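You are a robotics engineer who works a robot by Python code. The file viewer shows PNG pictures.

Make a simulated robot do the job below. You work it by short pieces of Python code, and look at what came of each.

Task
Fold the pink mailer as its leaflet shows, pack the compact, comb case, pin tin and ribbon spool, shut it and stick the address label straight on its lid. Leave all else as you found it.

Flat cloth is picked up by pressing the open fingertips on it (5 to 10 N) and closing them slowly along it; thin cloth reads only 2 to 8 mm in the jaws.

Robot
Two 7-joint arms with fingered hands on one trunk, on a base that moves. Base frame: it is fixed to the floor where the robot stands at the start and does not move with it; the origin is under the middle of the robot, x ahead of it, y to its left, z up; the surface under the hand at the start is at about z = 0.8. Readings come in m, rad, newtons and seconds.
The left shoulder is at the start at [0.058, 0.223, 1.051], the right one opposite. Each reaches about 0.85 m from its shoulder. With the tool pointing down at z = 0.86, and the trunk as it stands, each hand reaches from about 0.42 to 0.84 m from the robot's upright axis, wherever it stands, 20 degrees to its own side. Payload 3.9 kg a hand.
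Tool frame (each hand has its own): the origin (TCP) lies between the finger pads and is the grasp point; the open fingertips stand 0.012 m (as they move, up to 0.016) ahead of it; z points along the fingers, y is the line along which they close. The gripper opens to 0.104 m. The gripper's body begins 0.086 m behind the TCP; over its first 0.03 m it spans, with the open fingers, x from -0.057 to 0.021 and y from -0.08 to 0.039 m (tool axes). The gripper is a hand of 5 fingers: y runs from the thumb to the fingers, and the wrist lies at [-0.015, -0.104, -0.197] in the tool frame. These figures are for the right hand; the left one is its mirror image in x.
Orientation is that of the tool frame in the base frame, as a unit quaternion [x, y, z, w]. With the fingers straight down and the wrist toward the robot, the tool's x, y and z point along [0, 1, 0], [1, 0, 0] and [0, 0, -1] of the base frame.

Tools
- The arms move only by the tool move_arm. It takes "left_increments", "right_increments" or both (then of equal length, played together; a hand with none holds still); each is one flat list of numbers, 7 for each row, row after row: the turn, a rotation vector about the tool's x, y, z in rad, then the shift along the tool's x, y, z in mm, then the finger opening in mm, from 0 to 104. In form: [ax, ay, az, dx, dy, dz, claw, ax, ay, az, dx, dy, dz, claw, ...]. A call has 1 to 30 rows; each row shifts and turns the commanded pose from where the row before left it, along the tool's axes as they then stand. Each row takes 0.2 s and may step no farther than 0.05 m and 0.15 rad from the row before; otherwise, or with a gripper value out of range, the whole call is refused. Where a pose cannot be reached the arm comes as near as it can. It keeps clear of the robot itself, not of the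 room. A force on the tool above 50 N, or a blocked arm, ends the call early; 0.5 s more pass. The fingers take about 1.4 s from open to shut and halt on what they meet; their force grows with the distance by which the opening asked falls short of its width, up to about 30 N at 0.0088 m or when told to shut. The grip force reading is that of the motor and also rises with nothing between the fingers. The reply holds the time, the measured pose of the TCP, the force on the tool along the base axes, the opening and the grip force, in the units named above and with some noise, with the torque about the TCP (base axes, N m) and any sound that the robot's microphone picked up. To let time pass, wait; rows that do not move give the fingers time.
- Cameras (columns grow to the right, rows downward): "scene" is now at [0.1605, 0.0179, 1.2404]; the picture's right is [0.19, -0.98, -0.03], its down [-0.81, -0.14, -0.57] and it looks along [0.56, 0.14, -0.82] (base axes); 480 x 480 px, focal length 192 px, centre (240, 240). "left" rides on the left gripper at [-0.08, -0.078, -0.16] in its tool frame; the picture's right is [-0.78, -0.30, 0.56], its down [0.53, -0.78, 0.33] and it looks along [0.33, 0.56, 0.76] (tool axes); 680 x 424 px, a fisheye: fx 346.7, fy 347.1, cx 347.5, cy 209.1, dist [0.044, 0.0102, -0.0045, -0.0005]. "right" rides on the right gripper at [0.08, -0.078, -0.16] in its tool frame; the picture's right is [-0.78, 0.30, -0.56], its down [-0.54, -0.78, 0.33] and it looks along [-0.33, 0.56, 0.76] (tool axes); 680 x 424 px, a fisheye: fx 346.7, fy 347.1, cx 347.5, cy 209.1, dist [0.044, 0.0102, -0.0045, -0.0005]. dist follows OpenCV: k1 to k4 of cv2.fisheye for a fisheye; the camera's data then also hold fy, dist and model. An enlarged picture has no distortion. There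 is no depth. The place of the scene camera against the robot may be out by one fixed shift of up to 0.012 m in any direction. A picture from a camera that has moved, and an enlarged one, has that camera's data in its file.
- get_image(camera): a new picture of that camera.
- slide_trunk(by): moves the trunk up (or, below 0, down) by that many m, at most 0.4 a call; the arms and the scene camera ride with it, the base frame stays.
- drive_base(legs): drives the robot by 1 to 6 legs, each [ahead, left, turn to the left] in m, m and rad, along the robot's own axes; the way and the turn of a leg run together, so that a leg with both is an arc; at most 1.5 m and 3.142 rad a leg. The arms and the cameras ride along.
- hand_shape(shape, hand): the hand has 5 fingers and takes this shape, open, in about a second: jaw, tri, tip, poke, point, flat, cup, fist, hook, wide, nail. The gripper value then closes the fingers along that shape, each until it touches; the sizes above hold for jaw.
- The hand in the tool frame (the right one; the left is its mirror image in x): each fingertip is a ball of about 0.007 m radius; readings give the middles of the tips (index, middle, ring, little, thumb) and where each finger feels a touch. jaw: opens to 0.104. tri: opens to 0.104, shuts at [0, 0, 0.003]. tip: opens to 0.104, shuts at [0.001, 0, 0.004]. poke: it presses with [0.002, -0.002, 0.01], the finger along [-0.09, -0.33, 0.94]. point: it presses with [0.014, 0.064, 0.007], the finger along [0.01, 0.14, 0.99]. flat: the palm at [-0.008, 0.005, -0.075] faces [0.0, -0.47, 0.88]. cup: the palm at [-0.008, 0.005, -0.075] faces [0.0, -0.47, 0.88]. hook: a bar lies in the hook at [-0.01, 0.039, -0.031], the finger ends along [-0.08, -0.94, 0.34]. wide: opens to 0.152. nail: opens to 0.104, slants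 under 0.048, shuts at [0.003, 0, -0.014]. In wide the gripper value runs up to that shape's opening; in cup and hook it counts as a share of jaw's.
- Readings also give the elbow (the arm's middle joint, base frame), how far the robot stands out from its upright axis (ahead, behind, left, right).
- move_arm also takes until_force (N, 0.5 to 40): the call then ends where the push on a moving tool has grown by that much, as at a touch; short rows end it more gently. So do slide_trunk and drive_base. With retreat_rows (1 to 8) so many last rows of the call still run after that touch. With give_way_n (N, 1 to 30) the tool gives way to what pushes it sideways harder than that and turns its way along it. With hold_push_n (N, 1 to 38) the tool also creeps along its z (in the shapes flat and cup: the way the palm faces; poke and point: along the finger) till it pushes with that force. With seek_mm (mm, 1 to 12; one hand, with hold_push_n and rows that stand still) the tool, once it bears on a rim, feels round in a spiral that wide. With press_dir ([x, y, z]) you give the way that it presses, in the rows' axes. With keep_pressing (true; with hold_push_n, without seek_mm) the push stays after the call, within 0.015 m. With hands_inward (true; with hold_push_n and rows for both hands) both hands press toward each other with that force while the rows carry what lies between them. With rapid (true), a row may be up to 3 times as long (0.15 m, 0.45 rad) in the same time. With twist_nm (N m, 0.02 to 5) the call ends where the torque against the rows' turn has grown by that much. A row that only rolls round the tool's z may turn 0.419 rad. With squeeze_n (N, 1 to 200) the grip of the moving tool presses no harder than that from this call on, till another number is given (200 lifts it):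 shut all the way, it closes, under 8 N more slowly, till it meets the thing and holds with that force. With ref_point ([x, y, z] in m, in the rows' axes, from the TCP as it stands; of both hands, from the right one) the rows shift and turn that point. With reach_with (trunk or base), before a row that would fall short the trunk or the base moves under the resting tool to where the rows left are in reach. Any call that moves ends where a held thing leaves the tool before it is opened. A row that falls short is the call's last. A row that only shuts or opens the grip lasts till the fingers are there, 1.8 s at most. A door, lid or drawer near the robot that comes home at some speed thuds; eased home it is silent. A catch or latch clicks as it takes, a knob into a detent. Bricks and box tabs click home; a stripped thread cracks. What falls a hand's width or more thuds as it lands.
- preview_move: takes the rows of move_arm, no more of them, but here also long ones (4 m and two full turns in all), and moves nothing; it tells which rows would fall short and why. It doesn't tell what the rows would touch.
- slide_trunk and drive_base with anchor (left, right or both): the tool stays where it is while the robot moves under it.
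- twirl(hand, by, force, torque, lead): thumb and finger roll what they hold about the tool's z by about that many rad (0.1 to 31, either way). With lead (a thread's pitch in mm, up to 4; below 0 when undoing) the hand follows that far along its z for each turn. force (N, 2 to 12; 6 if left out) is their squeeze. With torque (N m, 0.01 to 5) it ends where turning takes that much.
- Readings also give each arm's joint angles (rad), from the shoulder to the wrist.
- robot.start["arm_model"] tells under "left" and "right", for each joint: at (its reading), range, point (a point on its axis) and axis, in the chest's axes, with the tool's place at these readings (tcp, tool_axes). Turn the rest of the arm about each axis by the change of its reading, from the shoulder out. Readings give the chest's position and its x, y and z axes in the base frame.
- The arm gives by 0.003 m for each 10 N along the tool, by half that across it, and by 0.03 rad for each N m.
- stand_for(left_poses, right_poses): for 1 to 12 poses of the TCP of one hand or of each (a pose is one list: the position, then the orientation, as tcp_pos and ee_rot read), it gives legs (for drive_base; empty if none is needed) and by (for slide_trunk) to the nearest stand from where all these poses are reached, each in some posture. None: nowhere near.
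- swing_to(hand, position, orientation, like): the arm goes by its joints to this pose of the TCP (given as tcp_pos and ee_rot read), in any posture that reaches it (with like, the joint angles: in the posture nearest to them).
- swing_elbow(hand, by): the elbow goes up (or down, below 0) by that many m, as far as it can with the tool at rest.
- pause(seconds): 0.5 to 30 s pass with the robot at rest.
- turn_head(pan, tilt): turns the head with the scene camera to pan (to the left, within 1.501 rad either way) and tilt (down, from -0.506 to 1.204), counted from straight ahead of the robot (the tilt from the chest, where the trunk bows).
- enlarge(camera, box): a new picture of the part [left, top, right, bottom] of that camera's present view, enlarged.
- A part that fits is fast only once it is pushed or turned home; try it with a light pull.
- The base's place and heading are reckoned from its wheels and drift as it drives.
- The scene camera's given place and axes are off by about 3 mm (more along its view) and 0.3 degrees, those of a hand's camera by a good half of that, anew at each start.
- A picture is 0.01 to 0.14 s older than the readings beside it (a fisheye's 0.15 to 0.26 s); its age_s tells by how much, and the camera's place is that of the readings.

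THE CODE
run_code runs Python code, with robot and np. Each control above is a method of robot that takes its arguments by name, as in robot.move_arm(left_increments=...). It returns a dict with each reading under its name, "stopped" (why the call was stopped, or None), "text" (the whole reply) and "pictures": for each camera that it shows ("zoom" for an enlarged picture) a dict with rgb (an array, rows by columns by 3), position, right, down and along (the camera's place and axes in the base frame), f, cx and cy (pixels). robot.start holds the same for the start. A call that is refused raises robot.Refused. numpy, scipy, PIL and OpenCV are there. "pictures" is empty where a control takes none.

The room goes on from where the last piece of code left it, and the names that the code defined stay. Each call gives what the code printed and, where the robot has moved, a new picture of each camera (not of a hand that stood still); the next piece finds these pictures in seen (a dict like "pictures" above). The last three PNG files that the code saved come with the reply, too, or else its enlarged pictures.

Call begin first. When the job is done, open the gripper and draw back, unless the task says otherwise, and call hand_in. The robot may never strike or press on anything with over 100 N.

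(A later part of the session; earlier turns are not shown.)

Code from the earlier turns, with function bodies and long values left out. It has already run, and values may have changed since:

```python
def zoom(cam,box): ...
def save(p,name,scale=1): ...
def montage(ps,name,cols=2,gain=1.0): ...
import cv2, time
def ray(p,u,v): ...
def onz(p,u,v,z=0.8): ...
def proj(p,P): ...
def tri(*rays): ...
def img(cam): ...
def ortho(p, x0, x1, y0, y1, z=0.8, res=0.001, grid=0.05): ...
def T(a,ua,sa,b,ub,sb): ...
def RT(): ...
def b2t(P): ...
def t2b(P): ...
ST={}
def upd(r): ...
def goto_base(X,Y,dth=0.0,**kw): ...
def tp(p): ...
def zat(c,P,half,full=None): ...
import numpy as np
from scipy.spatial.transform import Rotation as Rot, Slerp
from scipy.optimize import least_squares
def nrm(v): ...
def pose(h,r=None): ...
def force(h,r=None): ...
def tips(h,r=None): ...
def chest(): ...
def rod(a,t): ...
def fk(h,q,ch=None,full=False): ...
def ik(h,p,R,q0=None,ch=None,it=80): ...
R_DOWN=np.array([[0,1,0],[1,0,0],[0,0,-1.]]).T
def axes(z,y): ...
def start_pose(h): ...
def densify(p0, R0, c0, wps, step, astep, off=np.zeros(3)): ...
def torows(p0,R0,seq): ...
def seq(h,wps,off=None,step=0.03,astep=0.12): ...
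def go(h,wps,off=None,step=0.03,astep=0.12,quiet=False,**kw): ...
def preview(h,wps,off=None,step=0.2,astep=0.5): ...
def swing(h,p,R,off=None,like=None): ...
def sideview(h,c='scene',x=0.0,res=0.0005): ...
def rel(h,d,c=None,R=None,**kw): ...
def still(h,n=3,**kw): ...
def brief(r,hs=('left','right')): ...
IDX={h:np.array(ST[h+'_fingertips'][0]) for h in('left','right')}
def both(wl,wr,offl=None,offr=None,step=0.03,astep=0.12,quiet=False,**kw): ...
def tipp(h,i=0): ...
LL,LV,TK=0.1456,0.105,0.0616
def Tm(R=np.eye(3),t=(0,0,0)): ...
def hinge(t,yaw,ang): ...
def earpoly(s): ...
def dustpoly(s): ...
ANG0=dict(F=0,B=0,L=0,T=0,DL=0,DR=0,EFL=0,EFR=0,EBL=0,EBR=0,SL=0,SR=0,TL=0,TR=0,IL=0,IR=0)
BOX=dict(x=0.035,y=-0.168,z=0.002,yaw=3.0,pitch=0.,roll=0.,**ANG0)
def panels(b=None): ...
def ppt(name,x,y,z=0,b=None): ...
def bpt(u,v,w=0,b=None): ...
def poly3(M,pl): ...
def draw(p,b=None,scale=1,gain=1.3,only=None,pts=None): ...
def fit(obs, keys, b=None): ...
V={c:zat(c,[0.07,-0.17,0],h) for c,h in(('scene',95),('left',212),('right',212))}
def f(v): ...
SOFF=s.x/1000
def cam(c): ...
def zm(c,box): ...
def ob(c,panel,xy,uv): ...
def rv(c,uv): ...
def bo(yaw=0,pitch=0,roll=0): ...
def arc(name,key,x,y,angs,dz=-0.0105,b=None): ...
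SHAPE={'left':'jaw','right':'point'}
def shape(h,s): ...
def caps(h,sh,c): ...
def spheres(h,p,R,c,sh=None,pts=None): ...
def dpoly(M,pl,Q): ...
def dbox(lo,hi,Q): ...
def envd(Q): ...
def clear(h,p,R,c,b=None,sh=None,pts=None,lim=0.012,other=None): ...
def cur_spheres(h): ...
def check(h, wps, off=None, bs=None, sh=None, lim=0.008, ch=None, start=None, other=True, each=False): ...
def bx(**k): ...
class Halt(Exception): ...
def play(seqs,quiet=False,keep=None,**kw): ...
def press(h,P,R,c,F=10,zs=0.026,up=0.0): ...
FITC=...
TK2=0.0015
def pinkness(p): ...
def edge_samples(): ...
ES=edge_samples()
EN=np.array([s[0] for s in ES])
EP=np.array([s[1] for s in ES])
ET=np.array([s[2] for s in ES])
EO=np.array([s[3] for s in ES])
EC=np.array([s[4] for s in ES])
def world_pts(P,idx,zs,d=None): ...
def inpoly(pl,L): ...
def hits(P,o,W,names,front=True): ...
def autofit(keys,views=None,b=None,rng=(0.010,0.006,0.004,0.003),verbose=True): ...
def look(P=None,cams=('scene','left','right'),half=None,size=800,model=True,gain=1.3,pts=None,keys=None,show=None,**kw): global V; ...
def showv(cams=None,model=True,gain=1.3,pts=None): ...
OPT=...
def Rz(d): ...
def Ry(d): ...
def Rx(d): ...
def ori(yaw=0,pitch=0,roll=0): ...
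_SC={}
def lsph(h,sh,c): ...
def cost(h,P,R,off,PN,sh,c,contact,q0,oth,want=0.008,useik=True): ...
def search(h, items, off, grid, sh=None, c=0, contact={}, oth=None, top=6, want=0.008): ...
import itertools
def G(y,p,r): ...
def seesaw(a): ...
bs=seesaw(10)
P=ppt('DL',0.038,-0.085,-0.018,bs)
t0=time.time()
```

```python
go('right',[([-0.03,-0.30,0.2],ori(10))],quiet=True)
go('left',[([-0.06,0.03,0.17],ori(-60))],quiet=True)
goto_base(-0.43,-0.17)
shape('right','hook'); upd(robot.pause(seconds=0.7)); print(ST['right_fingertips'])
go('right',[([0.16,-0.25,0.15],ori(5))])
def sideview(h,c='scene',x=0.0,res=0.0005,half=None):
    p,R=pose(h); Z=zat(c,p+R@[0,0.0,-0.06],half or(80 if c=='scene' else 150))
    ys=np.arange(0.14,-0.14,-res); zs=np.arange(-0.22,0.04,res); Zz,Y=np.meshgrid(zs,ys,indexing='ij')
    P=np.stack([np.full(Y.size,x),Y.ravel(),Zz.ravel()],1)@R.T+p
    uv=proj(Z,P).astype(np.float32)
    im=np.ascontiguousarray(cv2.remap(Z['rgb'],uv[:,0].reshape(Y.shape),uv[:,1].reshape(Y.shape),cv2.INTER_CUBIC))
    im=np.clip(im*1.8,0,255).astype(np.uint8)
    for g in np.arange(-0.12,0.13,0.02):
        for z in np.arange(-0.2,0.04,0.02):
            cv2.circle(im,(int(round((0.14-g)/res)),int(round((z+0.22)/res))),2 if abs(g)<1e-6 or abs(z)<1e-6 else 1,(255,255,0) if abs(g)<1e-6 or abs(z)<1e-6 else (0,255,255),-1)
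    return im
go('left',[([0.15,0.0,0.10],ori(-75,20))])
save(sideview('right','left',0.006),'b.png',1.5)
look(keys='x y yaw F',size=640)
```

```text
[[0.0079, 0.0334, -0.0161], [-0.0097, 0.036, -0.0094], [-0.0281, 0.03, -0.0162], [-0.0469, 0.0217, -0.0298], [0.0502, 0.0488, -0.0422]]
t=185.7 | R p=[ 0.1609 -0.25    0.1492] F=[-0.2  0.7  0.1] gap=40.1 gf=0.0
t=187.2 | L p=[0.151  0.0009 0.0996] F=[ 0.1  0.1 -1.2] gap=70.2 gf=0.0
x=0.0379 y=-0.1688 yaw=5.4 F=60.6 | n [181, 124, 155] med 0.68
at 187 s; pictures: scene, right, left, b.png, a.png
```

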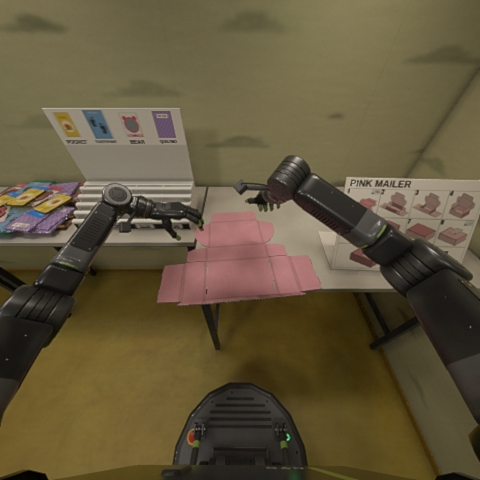

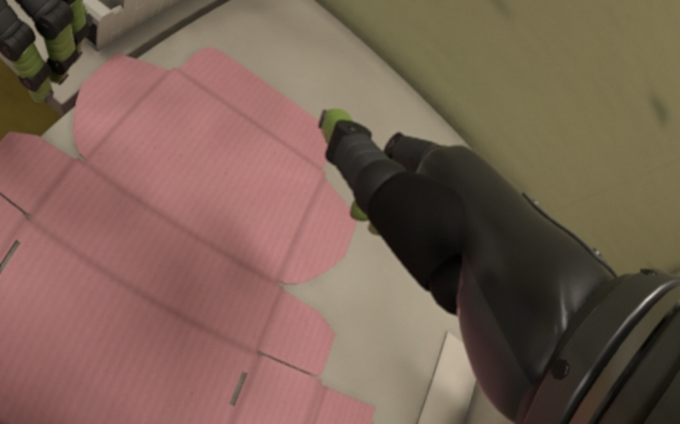

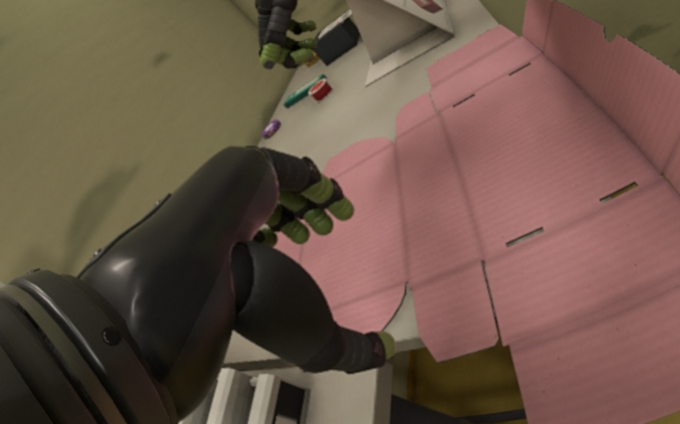

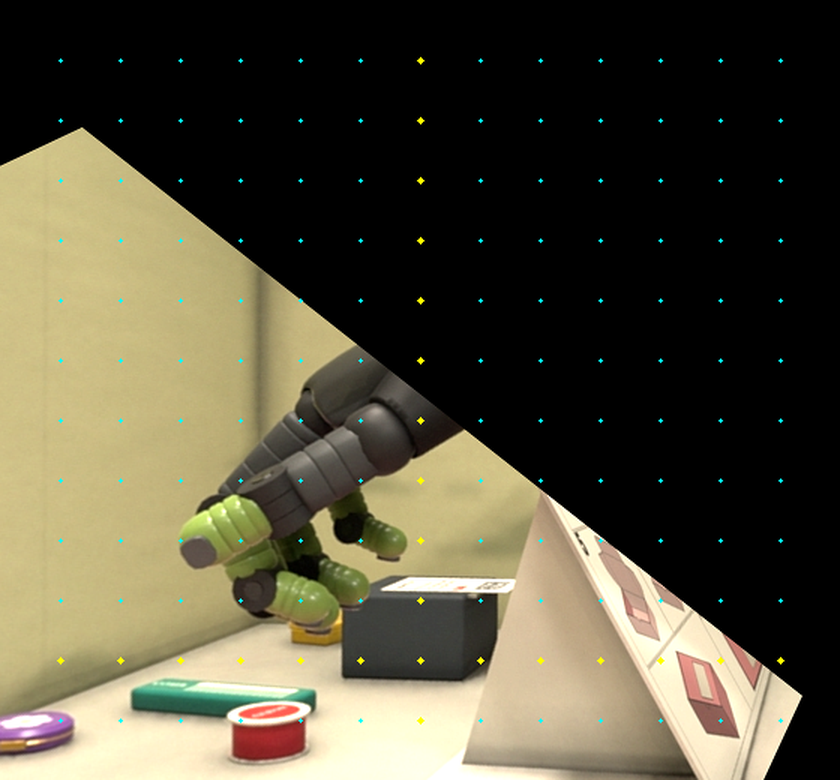

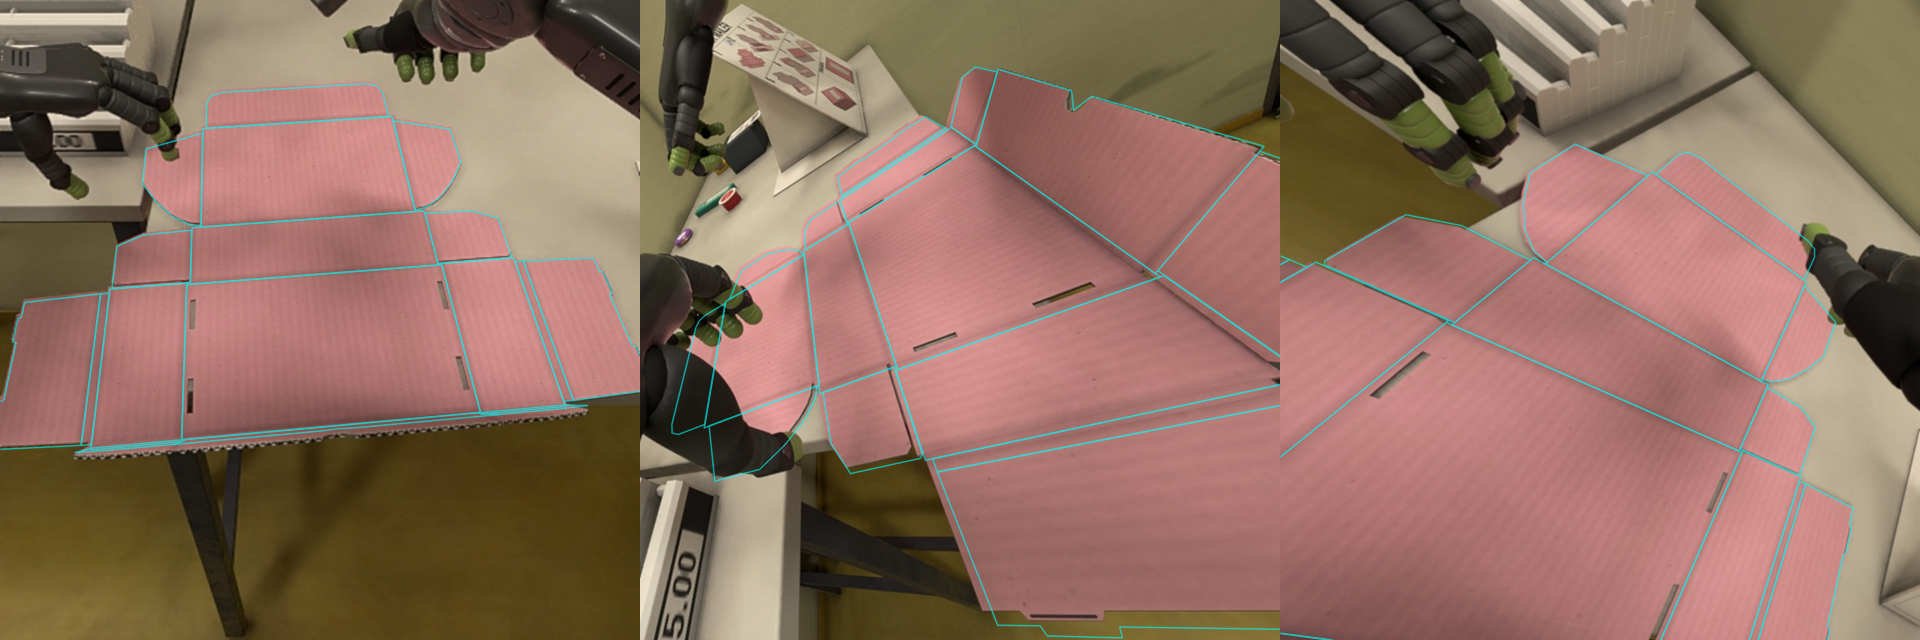

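```python
_caps0=caps
def caps(h,sh,c):
    if sh!='hook': return _caps0(h,sh,c)
    C=[x for x in _caps0('right','flat',c) if x[0] in'PWCT']
    mx=[0.008,-0.011,-0.029,-0.046]; mz=[-0.081,-0.084,-0.083,-0.085]
    for i,(n,t) in enumerate(zip('IMRL',[(0.0079,0.0334,-0.0161),(-0.0097,0.036,-0.0094),(-0.0281,0.03,-0.0162),(-0.0469,0.0217,-0.0298)])):
        t=np.array(t); d=t+[0,0.021,-0.007]; pp=d+[0,0.009,-0.024]
        for a,b,r in[((mx[i],0.03,mz[i]),pp,0.0095),(pp,d,0.0085),(d,t,0.007)]: C.append((n,np.array(a),np.array(b),r))
    s=np.array([-1,1,1]) if h=='left' else np.ones(3)
    return [(n,a*s,b*s,r) for n,a,b,r in C]
CAL=[(c,V[c]) for c in V]
for (pl,Rl),(pr,Rr_) in [(([0.05,0.03,0.14],ori(0,0)),([0.05,-0.33,0.14],ori(0,0))),(([0.18,-0.03,0.2],ori(0,-15)),([0.18,-0.32,0.2],ori(0,-15))),(([0.12,0.0,0.12],ori(-40,0)),([0.12,-0.3,0.12],ori(50,0))),(([0.03,0.0,0.15],ori(-30,10)),([0.03,-0.33,0.15],ori(30,10)))]:
    both([(pl,Rl)],[(pr,Rr_)],quiet=True); upd(robot.pause(seconds=0.6))
    look(size=640); CAL+=[(c,V[c]) for c in V]
print(len(CAL))
```

```text
15
at 198 s; pictures: scene, right, left, a.png
```

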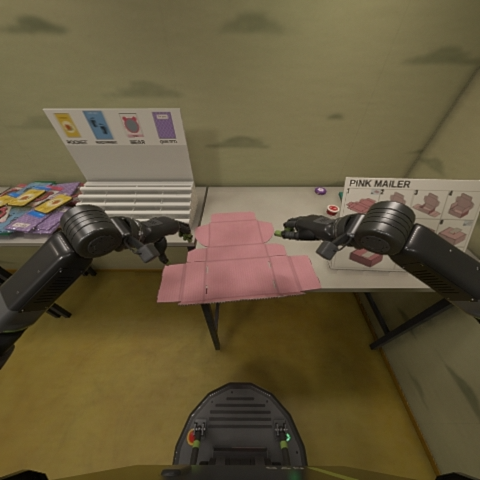

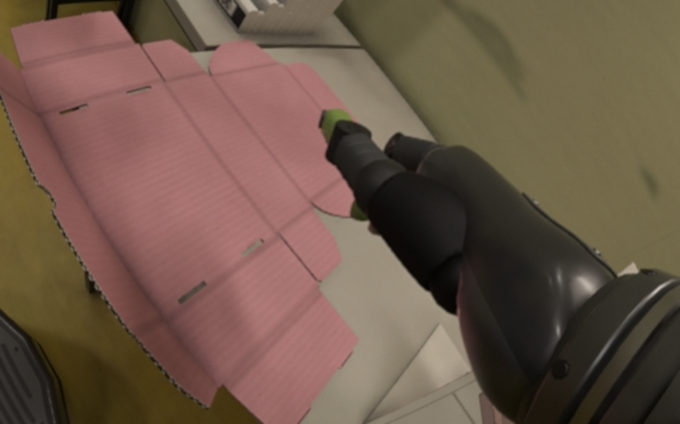

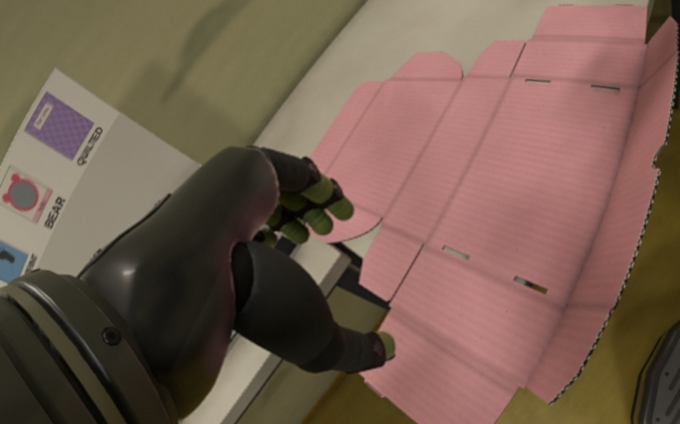

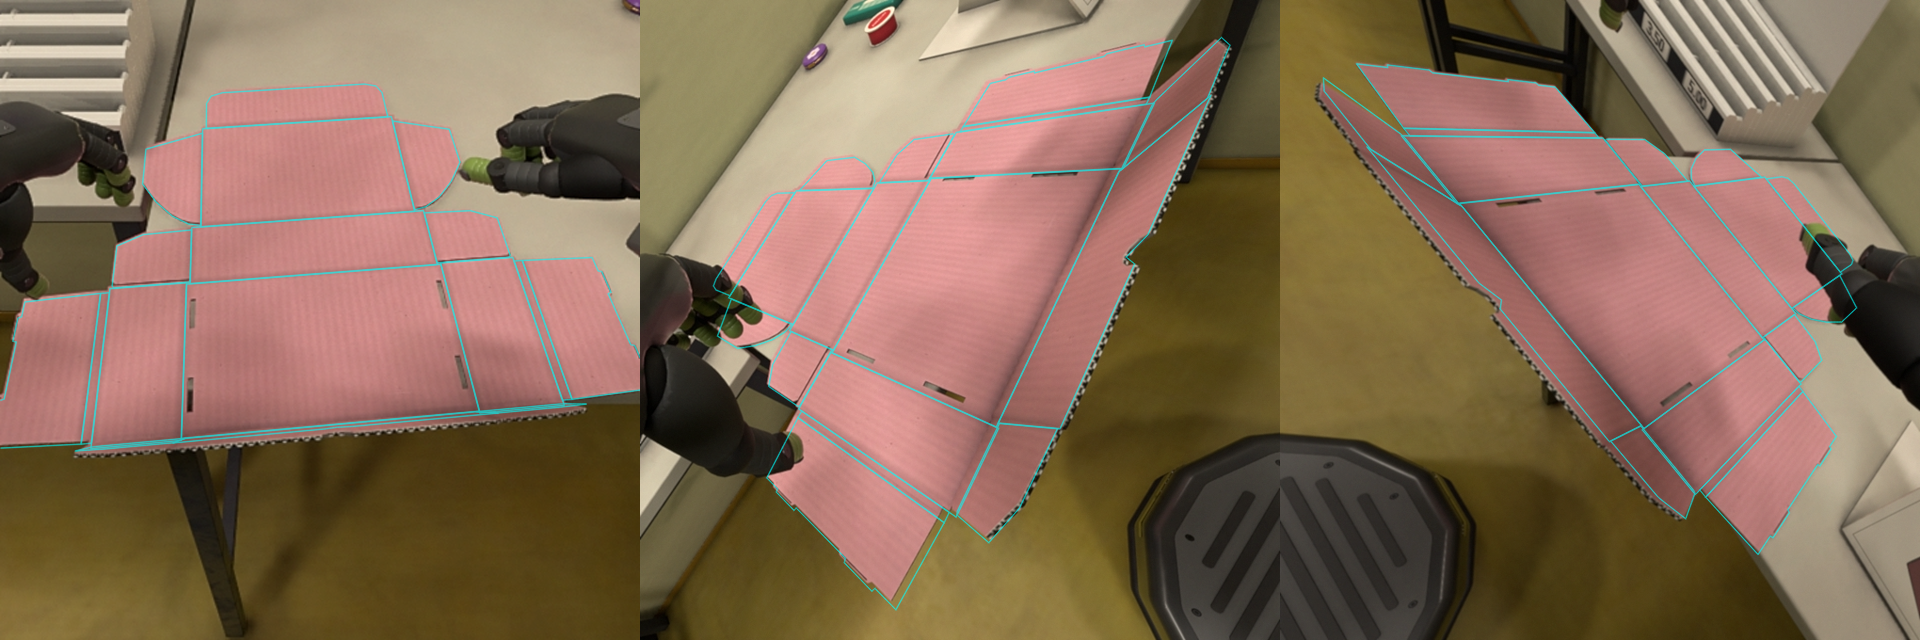

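```python
def corr(p,v):
    B=np.array([p['right'],p['down'],p['along']]).T; U,_,Wt=np.linalg.svd(B); B=U@Wt
    q=dict(p); B2=B@Rot.from_rotvec(np.radians(v[3:6])).as_matrix()
    q['position']=p['position']+B@(np.array(v[:3])/1000); q['right'],q['down'],q['along']=B2.T; return q
def matches(p,P,rg):
    o=p['position']; idx=np.arange(len(ES)); NR=np.array([P[n][0][:3,2] for n in EN]); side=np.array([np.sign((o-P[n][0][:3,3])@P[n][0][:3,2]) for n in EN]); zs=side*TK2
    W=world_pts(P,idx,zs); D=np.linalg.norm(W-o,axis=1); dr=(W-o)/D[:,None]; cosv=np.abs((NR*dr).sum(1))
    uv=proj(p,W); H,Wd=p['rgb'].shape[:2]
    ok=(uv[:,0]>8)&(uv[:,0]<Wd-8)&(uv[:,1]>8)&(uv[:,1]<H-8)&(dr@p['along']>0.1)&(cosv>0.15)&~hits(P,o,W,EN)
    ok&=~EC|~hits(P,o,world_pts(P,idx,zs,EO*0.008),EN,False)
    Q,Rr=p['occ']; w=Q-o; al=dr@w.T; d2=(w*w).sum(1)[None]-al**2
    ok&=~((d2<(Rr[None]+0.003)**2)&(al>0.03)&(al<D[:,None]+0.005)).any(1)
    tt=proj(p,world_pts(P,idx,zs,ET*0.002))-uv; tt/=np.linalg.norm(tt,axis=1)[:,None]+1e-9; nn=np.c_[tt[:,1],-tt[:,0]]
    oo=proj(p,world_pts(P,idx,zs,EO*0.002))-uv; nn*=np.sign((nn*oo).sum(1))[:,None]
    ppm=p['f']/D/np.maximum(dr@p['along'],0.3); ii=np.where(ok)[0]
    s=np.linspace(-1,1,41); ds=(rg*ppm[ii])[:,None]*s[None]; pk=pinkness(p)
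    samp=lambda e: cv2.remap(pk,(uv[ii,0,None]+nn[ii,0,None]*(ds+e)).astype(np.float32),(uv[ii,1,None]+nn[ii,1,None]*(ds+e)).astype(np.float32),cv2.INTER_LINEAR,borderMode=cv2.BORDER_REPLICATE)
    g=samp(-2)-samp(2); j=(g*(1-0.35*s[None]**2)).argmax(1); gm=g[np.arange(len(ii)),j]; good=(gm>0.04)&(j>0)&(j<40); i2=ii[good]
    return i2,zs[i2],uv[i2]+nn[i2]*ds[np.arange(len(ii)),j][good][:,None],nn[i2],ppm[i2]
keys=['x','y','yaw','F','SL','EFL','EFR']; sc=np.array([.001,.001,1,1,1,1,1]); b0=dict(BOX,z=0.0015); ci={'scene':0,'left':6,'right':12}
v=np.zeros(18+len(keys)); stt=lambda v: dict(b0,**{k:b0[k]+v[18+i]*sc[i] for i,k in enumerate(keys)})
for c,p in CAL: pinkness(p)
for rg in(0.008,0.004,0.003):
    P=panels(stt(v)); ob_=[(c,p,matches(corr(p,v[ci[c]:ci[c]+6]),P,rg)) for c,p in CAL]
    def f(v,sep=False):
        P=panels(stt(v)); e=[1000*((proj(corr(p,v[ci[c]:ci[c]+6]),world_pts(P,m[0],m[1]))-m[2])*m[3]).sum(1)/m[4] for c,p,m in ob_]
        return e if sep else np.concatenate(e+[v[:18]*np.tile([.3,.3,.3,3,3,3],3),0.03*v[18:]])
    s=least_squares(f,v,loss='cauchy',max_nfev=15); v=s.x
    print(np.round(v[:18].reshape(3,6),2),np.round(v[18:],2),np.median(np.abs(s.fun)))
print([(c,len(e),round(float(np.median(np.abs(e))),2)) for (c,_),e in zip(CAL,f(v,True))])
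CV={c:v[i:i+6].copy() for c,i in ci.items()}; print({k:stt(v)[k] for k in keys})
```

```text
[[ 1.59 -0.47  3.57 -0.11 -0.03 -0.29]
 [ 1.25 -1.16 -1.69 -0.32  0.16  0.1 ]
 [ 1.05  0.5   0.28 -0.08  0.06  0.02]] [-0.28 -1.79  0.07 -3.48  0.79  0.88  1.32] 0.512054139046539
[[ 1.56  0.28  3.71 -0.07  0.   -0.31]
 [ 1.49 -1.44 -1.65 -0.33  0.18  0.11]
 [ 1.15  0.78  0.29 -0.1   0.09  0.05]] [-0.36 -2.12  0.05 -3.59  0.66  0.99  1.44] 0.3950601342259852
[[ 1.54  0.46  3.78 -0.06  0.01 -0.31]
 [ 1.5  -1.48 -1.62 -0.33  0.18  0.12]
 [ 1.15  0.78  0.23 -0.11  0.09  0.05]] [-0.36 -2.15  0.04 -3.6   0.63  0.99  1.44] 0.33459058799479535
[('scene', 183, 0.25), ('left', 157, 0.55), ('right', 157, 0.32), ('scene', 173, 0.28), ('left', 190, 0.61), ('right', 202, 0.33), ('scene', 183, 0.28), ('left', 179, 0.33), ('right', 189, 0.46), ('scene', 170, 0.26), ('left', 170, 0.36), ('right', 208, 0.44), ('scene', 181, 0.28), ('left', 222, 0.31), ('right', 214, 0.55)]
{'x': np.float64(0.03758473372925327), 'y': np.float64(-0.17091594480200198), 'yaw': np.float64(5.468356690518325), 'F': np.float64(57.03809711852631), 'SL': np.float64(0.6294063122851138), 'EFL': np.float64(0.986554499957684), 'EFR': np.float64(1.435251322331854)}
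at 198 s; pictures: none, as the robot has not moved
```

```python
def cam(c):
    p=tp(img(c))
    if c=='scene': p['position']=p['position']+SOFF
    return corr(p,CV[c])
def zm(c,box):
    p=tp(zoom(c,box))
    if c=='scene': p['position']=p['position']+SOFF
    return corr(p,CV[c])
BOX.update(x=0.0376,y=-0.1709,z=0.0015,yaw=5.47,F=57)
HK=np.array([-0.004,0.046,-0.026])   # where the flap's edge sits in the hook
bs=seesaw(9)
E=lambda b: ppt('T',TK,-0.02,0,b)
print(E(BOX),E(bs))
Rh=bo(0,-5)
wp=[([0.2,-0.2,0.16],Rh),(E(BOX)+[-0.04,0,0.12],Rh),(E(BOX)+[0.035,0,0.07],Rh),(E(BOX)+[0.035,0,0.032],Rh)]
st=check('right',wp,HK,other=False); print(preview('right',wp,HK))
A=[10,20,35,50,65,80,95]; bs2=[bx(B=a,L=min(a,13),T=3) for a in A]
w2=[(E(b),bo(0,np.interp(b['B'],[0,60,95],[-5,-5,15]))) for b in bs2]
check('right',w2,HK,bs2,start=st,other=False)
check('left',[([-0.022,-0.115,0.10],ori(-86,0,12),70),([-0.022,-0.115,0.014],ori(-86,0,12),70)],other=False)
```

```text
[ 0.3887 -0.1574  0.0015] [ 0.3855 -0.1574  0.0488]
0 ok m0.39 
1 REACH 0.034 m0.08 
2 REACH 0.121 m0.00 
3 REACH 0.128 m0.00 
right hand would fall short: row 9, 10, 11, 12 (row 9: the arm is stretched; short by 0.028 m and 0.0 rad; no clear posture reaches the last pose from here; it does with the base 0.1 m ahead and 0.0 to the left and the trunk moved by -0.15; with reach_with the robot looks for a place from which the rows are in reach)
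right fingertips at the last pose, as now bent (base frame): [[0.573, 0.446, 0.826], [0.582, 0.43, 0.819], [0.584, 0.412, 0.826], [0.582, 0.391, 0.841], [0.574, 0.491, 0.85]]
0 REACH 0.125 m0.00 T:R=-7 T:L=-6 T:I=-6 T:T=-2 T:M=1
1 REACH 0.032 m0.09 T:R=-8 T:I=-8 T:M=-3 T:L=1
2 ok m0.33 T:R=-8 T:I=-8 T:M=-8 T:L=1
3 ok m0.54 T:M=-8 T:R=-7 T:I=-7 T:L=1
4 ok m0.62 T:M=-8 T:I=-8 T:R=-7 T:L=1
5 ok m0.59 T:I=-8 T:R=-8 T:M=-7 T:L=1
6 ok m0.29 T:R=-8 T:I=-8 T:M=-7 T:L=1
0 ok m0.34 
1 ok m0.47 floor:I=-1 floor:T=-0 floor:M=2 table:M=5 SL:T=6 F:I=8
at 198 s; pictures: scene
```

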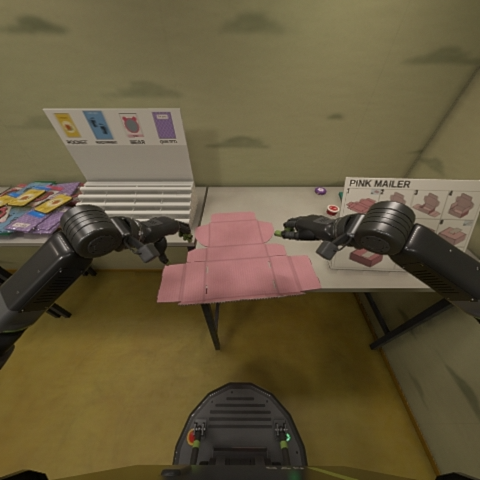

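```python
def chest_at(X,Y,z,dth=0):
    dx=np.interp(z,[0.157,0.257,0.358,0.46],[0.07,0.022,-0.012,-0.025]); pt=np.interp(z,[0.157,0.257,0.358,0.46],[18,9.7,3,0.2])
    return np.array([X,Y,z])+Rz(dth)@[dx,0,0],Rz(dth)@Ry(pt)
HK=np.array([-0.01,0.0315,-0.016])
Ht=lambda b,e=0.016,dz=-0.0085: ppt('T',TK-e,-0.02,dz,b)
tests=[('right',E(BOX)+[0.02,0,0.02],bo(0,0),HK),('right',Ht(bx(B=60,L=13)),bo(0,0),HK),('right',Ht(bx(B=95,L=13)),bo(0,10),HK),('left',[-0.022,-0.115,0.014],ori(-86,0,12),np.zeros(3)),('left',[0.07,-0.07,0.014],ori(-86,10),np.zeros(3))]
for X,Y,z in[(-0.33,-0.17,0.358),(-0.36,-0.08,0.358),(-0.33,-0.08,0.358),(-0.38,-0.1,0.29),(-0.35,-0.12,0.31),(-0.36,-0.03,0.33)]:
    out=[]
    for h,P,R,off in tests:
        q,e,m,_=ik(h,np.array(P)-R@off,R,None,chest_at(X,Y,z)); out.append('%.2f'%m if e<0.002 else 'NO%.3f'%e)
    print(X,Y,z,out)
```

```text
-0.33 -0.17 0.358 ['NO0.006', '0.63', '0.14', '0.22', '0.68']
-0.36 -0.08 0.358 ['NO0.010', '0.66', '0.06', '0.42', '0.82']
-0.33 -0.08 0.358 ['0.47', '0.63', 'NO0.021', '0.33', '0.70']
-0.38 -0.1 0.29 ['0.28', '0.62', '0.16', '0.29', '0.70']
-0.35 -0.12 0.31 ['0.39', '0.62', '0.10', '0.21', '0.62']
-0.36 -0.03 0.33 ['0.51', '0.65', '0.01', '0.45', '0.79']
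at 198 s; pictures: none, as the robot has not moved
```

```python
both([([0.03,-0.02,0.17],ori(-50,0))],[([0.05,-0.33,0.18],ori(10,0))],quiet=True)
goto_base(-0.35,-0.10); upd(robot.slide_trunk(by=-0.048)); print(chest()[0],ST['robot x, y, heading'])
look(keys='x y yaw F',size=640,half={'scene':100})
Rh=bo(0,0)
wp=[([0.25,-0.19,0.12],Rh),(E(BOX)+[0.02,0,0.08],Rh),(E(BOX)+[0.02,0,0.018],Rh)]
st=check('right',wp,HK,other=False); print(preview('right',wp,HK))
```

```text
[-0.3516 -0.0996  0.3094] [-0.1717, 0.2973, 0.26]
x=0.0380 y=-0.1699 yaw=5.4 F=56.7 | n [237, 150, 145] med 0.47
0 ok m0.45 
1 ok m0.46 
2 ok m0.42 table:M=6
every row is in reach
right fingertips at the last pose, as now bent (base frame): [[0.574, 0.452, 0.818], [0.583, 0.436, 0.813], [0.584, 0.418, 0.819], [0.582, 0.396, 0.833], [0.573, 0.497, 0.844]]
at 203 s; pictures: scene, right, left, a.png
```

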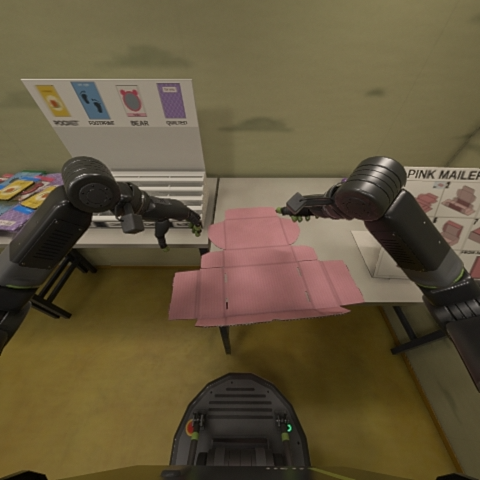

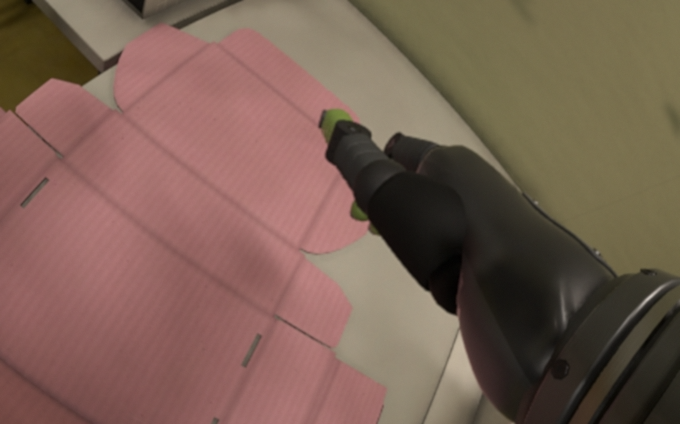

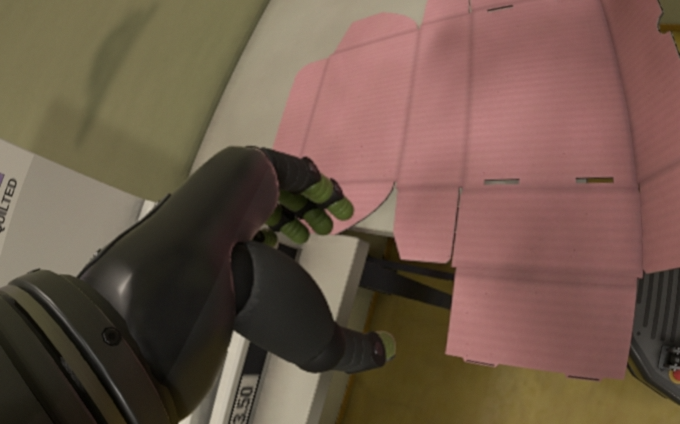

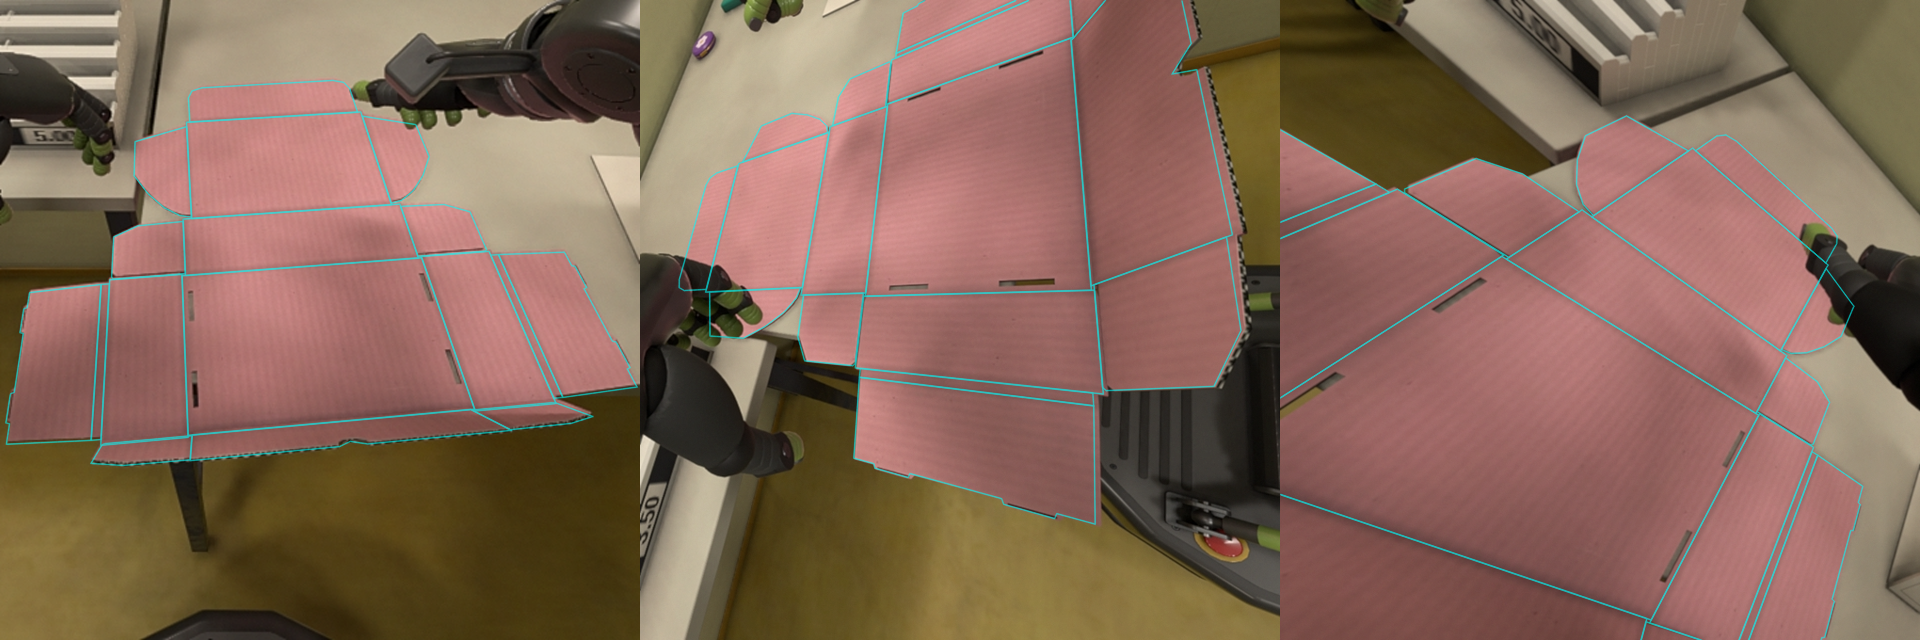

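```python
go('right',wp,HK)
RLs=ori(-86,0,10)
go('left',[([0.02,-0.08,0.13],RLs,70),([-0.022,-0.115,0.09],RLs,70),([-0.022,-0.115,0.024],RLs,70)],quiet=True)
go('left',[([-0.022,-0.115,0.0],RLs,70)],step=0.002,until_force=2.5)
print(tips('left'))
for i in range(2): rel('left',[0,0,-0.002],keep=True); 
still('left',4,keep=True)
look(size=640,half={'scene':100})
```

```text
t=206.2 | R p=[ 0.3815 -0.1487  0.0035] F=[ 0.3  0.2 -0.1] gap=40.1 gf=0.0
t=211.4 | L p=[-0.0213 -0.1148  0.0152] F=[0.5 0.7 0.9] gap=70.2 gf=0.1 touch:I[-0.026 -0.161  0.002] STOPPED: stopped in row 6 (left hand): the force on the tool changed by as much as was asked; the commanded pose now li
[[-0.023  -0.1569  0.0103]
 [-0.0068 -0.157   0.0129]
 [ 0.0084 -0.1549  0.02  ]
 [ 0.0219 -0.1569  0.0355]
 [-0.0233 -0.0711  0.0128]]
t=212.1 | L p=[-0.0215 -0.115   0.015 ] F=[-1.   0.7  4.2] gap=71.2 gf=0.0 touch:I[-0.026 -0.161  0.002]
t=212.8 | L p=[-0.0213 -0.1159  0.0132] F=[0.2 1.2 3.9] gap=69.9 gf=0.0 touch:I[-0.026 -0.161  0.001]
t=213.7 | L p=[-0.0215 -0.1157  0.0132] F=[-0.4  1.   4.2] gap=69.9 gf=0.0 touch:I[-0.026 -0.161  0.002]
at 214 s; pictures: scene, right, left, a.png
```

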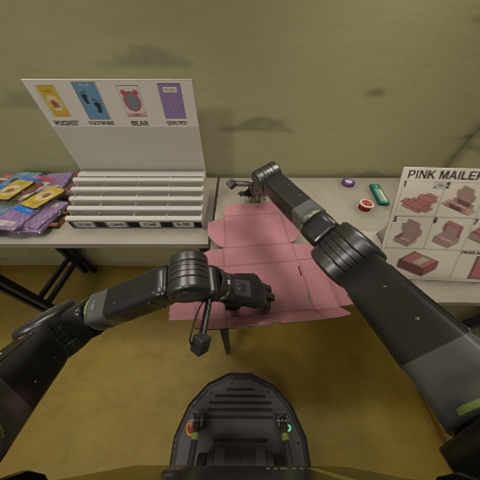

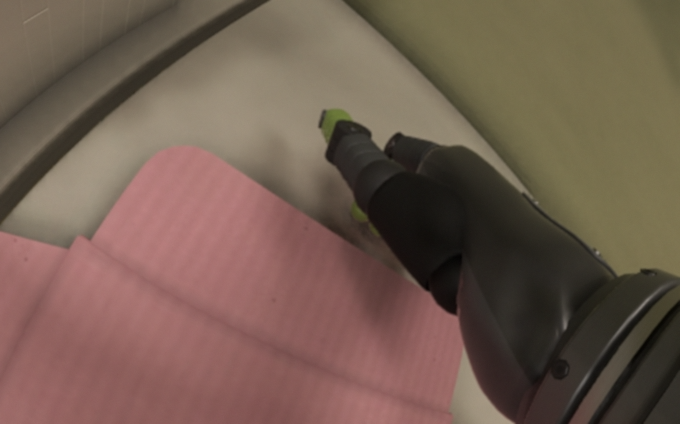

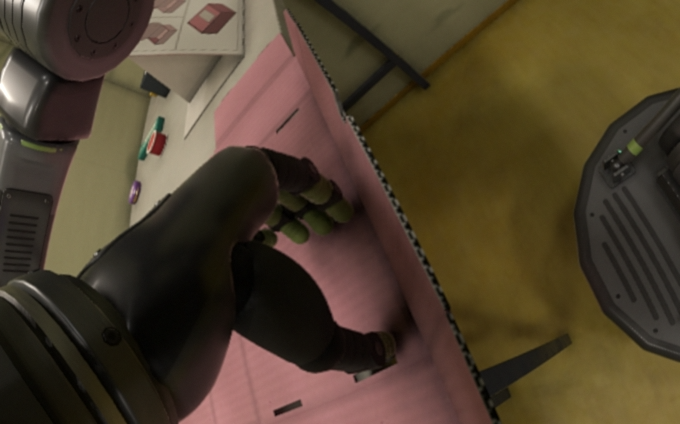

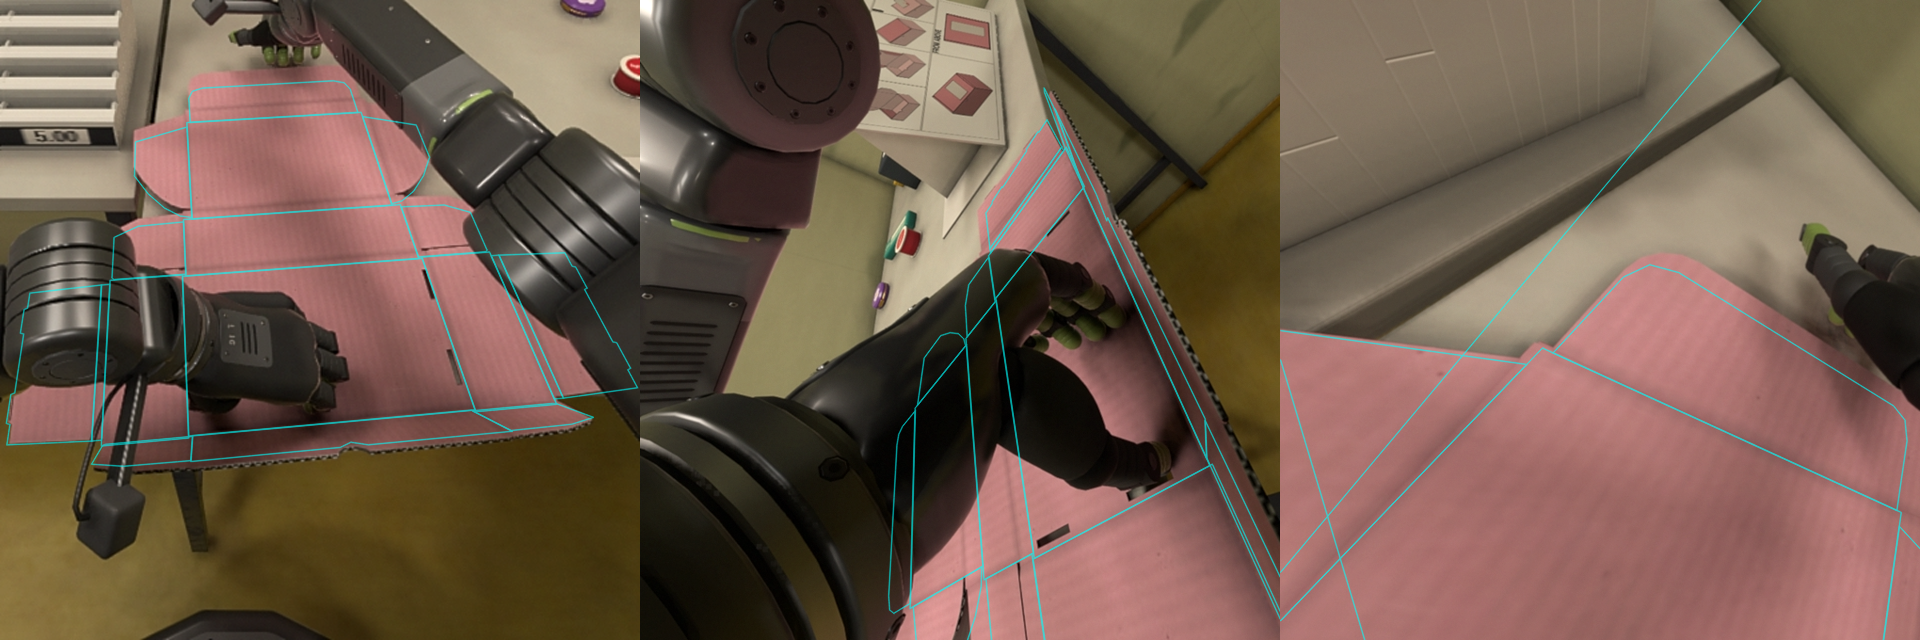

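```python
rel('left',[0,0,-0.002],keep=True); still('left',4,keep=True)
FLAT=dict(BOX); BOX.update(seesaw(7))
look(size=640,half={'scene':100},keys='x y z yaw pitch roll B',rng=(0.015,0.008,0.004,0.003))
print(E(BOX),tips('right')[:3])
```

```text
t=214.4 | L p=[-0.0221 -0.1158  0.0119] F=[-1.2  1.8  4.2] gap=72.6 gf=0.1 touch:I[-0.026 -0.164 -0.001],M[-0.01  -0.157  0.002]
t=215.3 | L p=[-0.0222 -0.1161  0.012 ] F=[-0.3  1.   4.9] gap=70.2 gf=0.1 touch:I[-0.027 -0.162 -0.   ],M[-0.011 -0.158  0.001],T[-0.028 -0.069 -0.   ]
x=0.0379 y=-0.1706 z=0.0098 yaw=5.6 pitch=-7.9 roll=-0.1 B=-3.1 | n [102, 53, 17] med 0.55
[ 0.3873 -0.1562  0.0432] [[ 0.4124 -0.1383  0.018 ]
 [ 0.4166 -0.1556  0.0114]
 [ 0.4123 -0.1744  0.0182]]
at 215 s; pictures: scene, a.png
```

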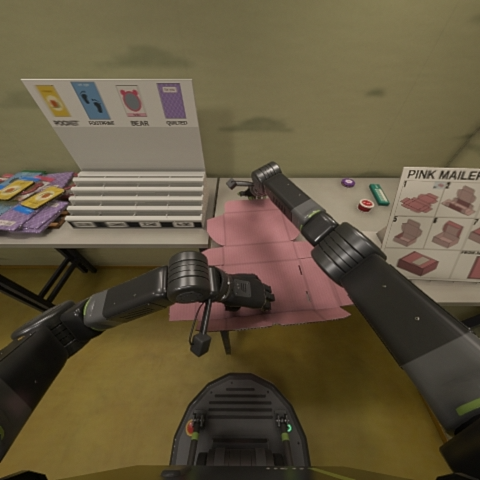

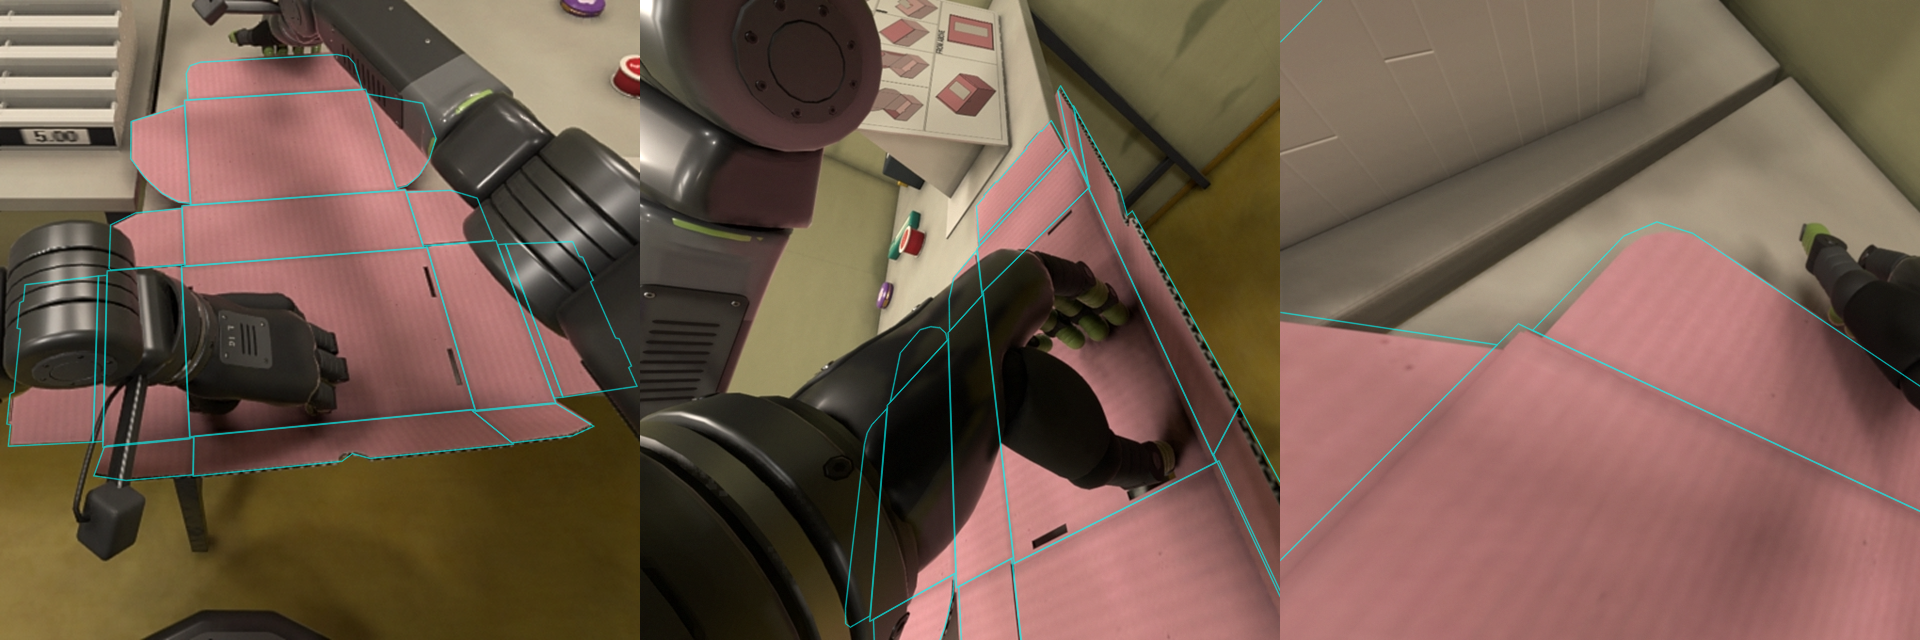

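```python
P=Ht(BOX); P[2]=0.02
go('right',[(P,Rh)],HK,step=0.005)
go('left',[(start_pose('left')[0]+[0,0,0.012],None)],step=0.002,keep=False)
rel('left',[0.01,0,0.04],keep=False,quiet=True)
BOX.update(FLAT); BOX.update(B=5,L=1)
RLh=bo(-88,0); Ph=bpt(0.03,0.078)
check('left',[([Ph[0],Ph[1],0.06],RLh,104),([Ph[0],Ph[1],0.014],RLh,104)])
for a in(60,80,95,110): print(a,clear('left',np.array([Ph[0],Ph[1],0.014]),RLh,104,bx(B=a,L=13),lim=0.01))
look(size=640,half={'scene':100},keys='x y yaw B')
```

```text
t=217.6 | R p=[ 0.3414 -0.1499  0.007 ] F=[ 2.6  0.7 -0.1] gap=40.1 gf=0.0 touch:L[ 0.379 -0.196  0.048],T[ 0.371 -0.102  0.05 ]
t=219.2 | L p=[-0.0217 -0.1152  0.0213] F=[ 0.4 -0.4  0.2] gap=71.4 gf=0.0
0 ok m0.34 
1 ok m0.60 SL:T=0 floor:I=0 floor:M=0 table:T=3 table:I=3 table:M=3 floor:R=4 table:R=7
60 {'floor:I': 0.0005000000000000004, 'floor:M': 0.0005000000000000004, 'floor:R': 0.0045000000000000005, 'B:L': 0.004221528663773882, 'SL:T': 0.0005000000000000004, 'table:I': 0.0034999999999999996, 'table:T': 0.0034999999999999996, 'table:M': 0.0034999999999999996, 'table:R': 0.0075}
80 {'floor:I': 0.0005000000000000004, 'floor:M': 0.0005000000000000004, 'floor:R': 0.0045000000000000005, 'B:L': -0.00443069970079954, 'B:R': 0.008074991510595682, 'L:P': -0.003972704862361865, 'L:L': -0.0026873094311048364, 'DL:P': 0.003478140727915177, 'DL:W': 0.000596076110830332, 'SL:T': 0.0005000000000000004, 'table:I': 0.0034999999999999996, 'table:T': 0.0034999999999999996, 'table:M': 0.0034999999999999996, 'table:R': 0.0075}
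95 {'floor:I': 0.0005000000000000004, 'floor:M': 0.0005000000000000004, 'floor:R': 0.0045000000000000005, 'B:L': -0.006672475348916404, 'B:R': -0.0021777523819510557, 'L:P': -0.01409079920200552, 'L:M': 0.005958055049475313, 'L:W': -0.005008646916032401, 'L:R': -0.010841516806667777, 'L:L': -0.0037162916608561632, 'DL:P': -0.016308003723697832, 'DL:W': -0.03795645415766983, 'SL:T': 0.0005000000000000004, 'table:I': 0.0034999999999999996, 'table:T': 0.0034999999999999996, 'table:M': 0.0034999999999999996, 'table:R': 0.0075}
110 {'floor:I': 0.0005000000000000004, 'floor:M': 0.0005000000000000004, 'floor:R': 0.0045000000000000005, 'B:L': 9.442700800453736e-05, 'B:M': -0.0020475177366529977, 'B:R': -0.00919911466069526, 'L:P': -0.01730273484165094, 'L:M': -0.009704557997339115, 'L:I': -0.0029247299300222667, 'L:R': -0.0022018914140119195, 'L:T': -0.013380311439276359, 'DL:P': -0.0035381767747858887, 'DL:W': 0.001112601128431881, 'DL:T': -0.015213616496358773, 'DL:C': -0.0017249991982958672, 'SL:T': 0.0005000000000000004, 'table:I': 0.0034999999999999996, 'table:T': 0.0034999999999999996, 'table:M': 0.0034999999999999996, 'table:R': 0.0075}
x=0.0396 y=-0.1670 yaw=5.6 B=5.8 | n [42, 18, 16] med 0.96
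at 220 s; pictures: scene, right, left, a.png
```

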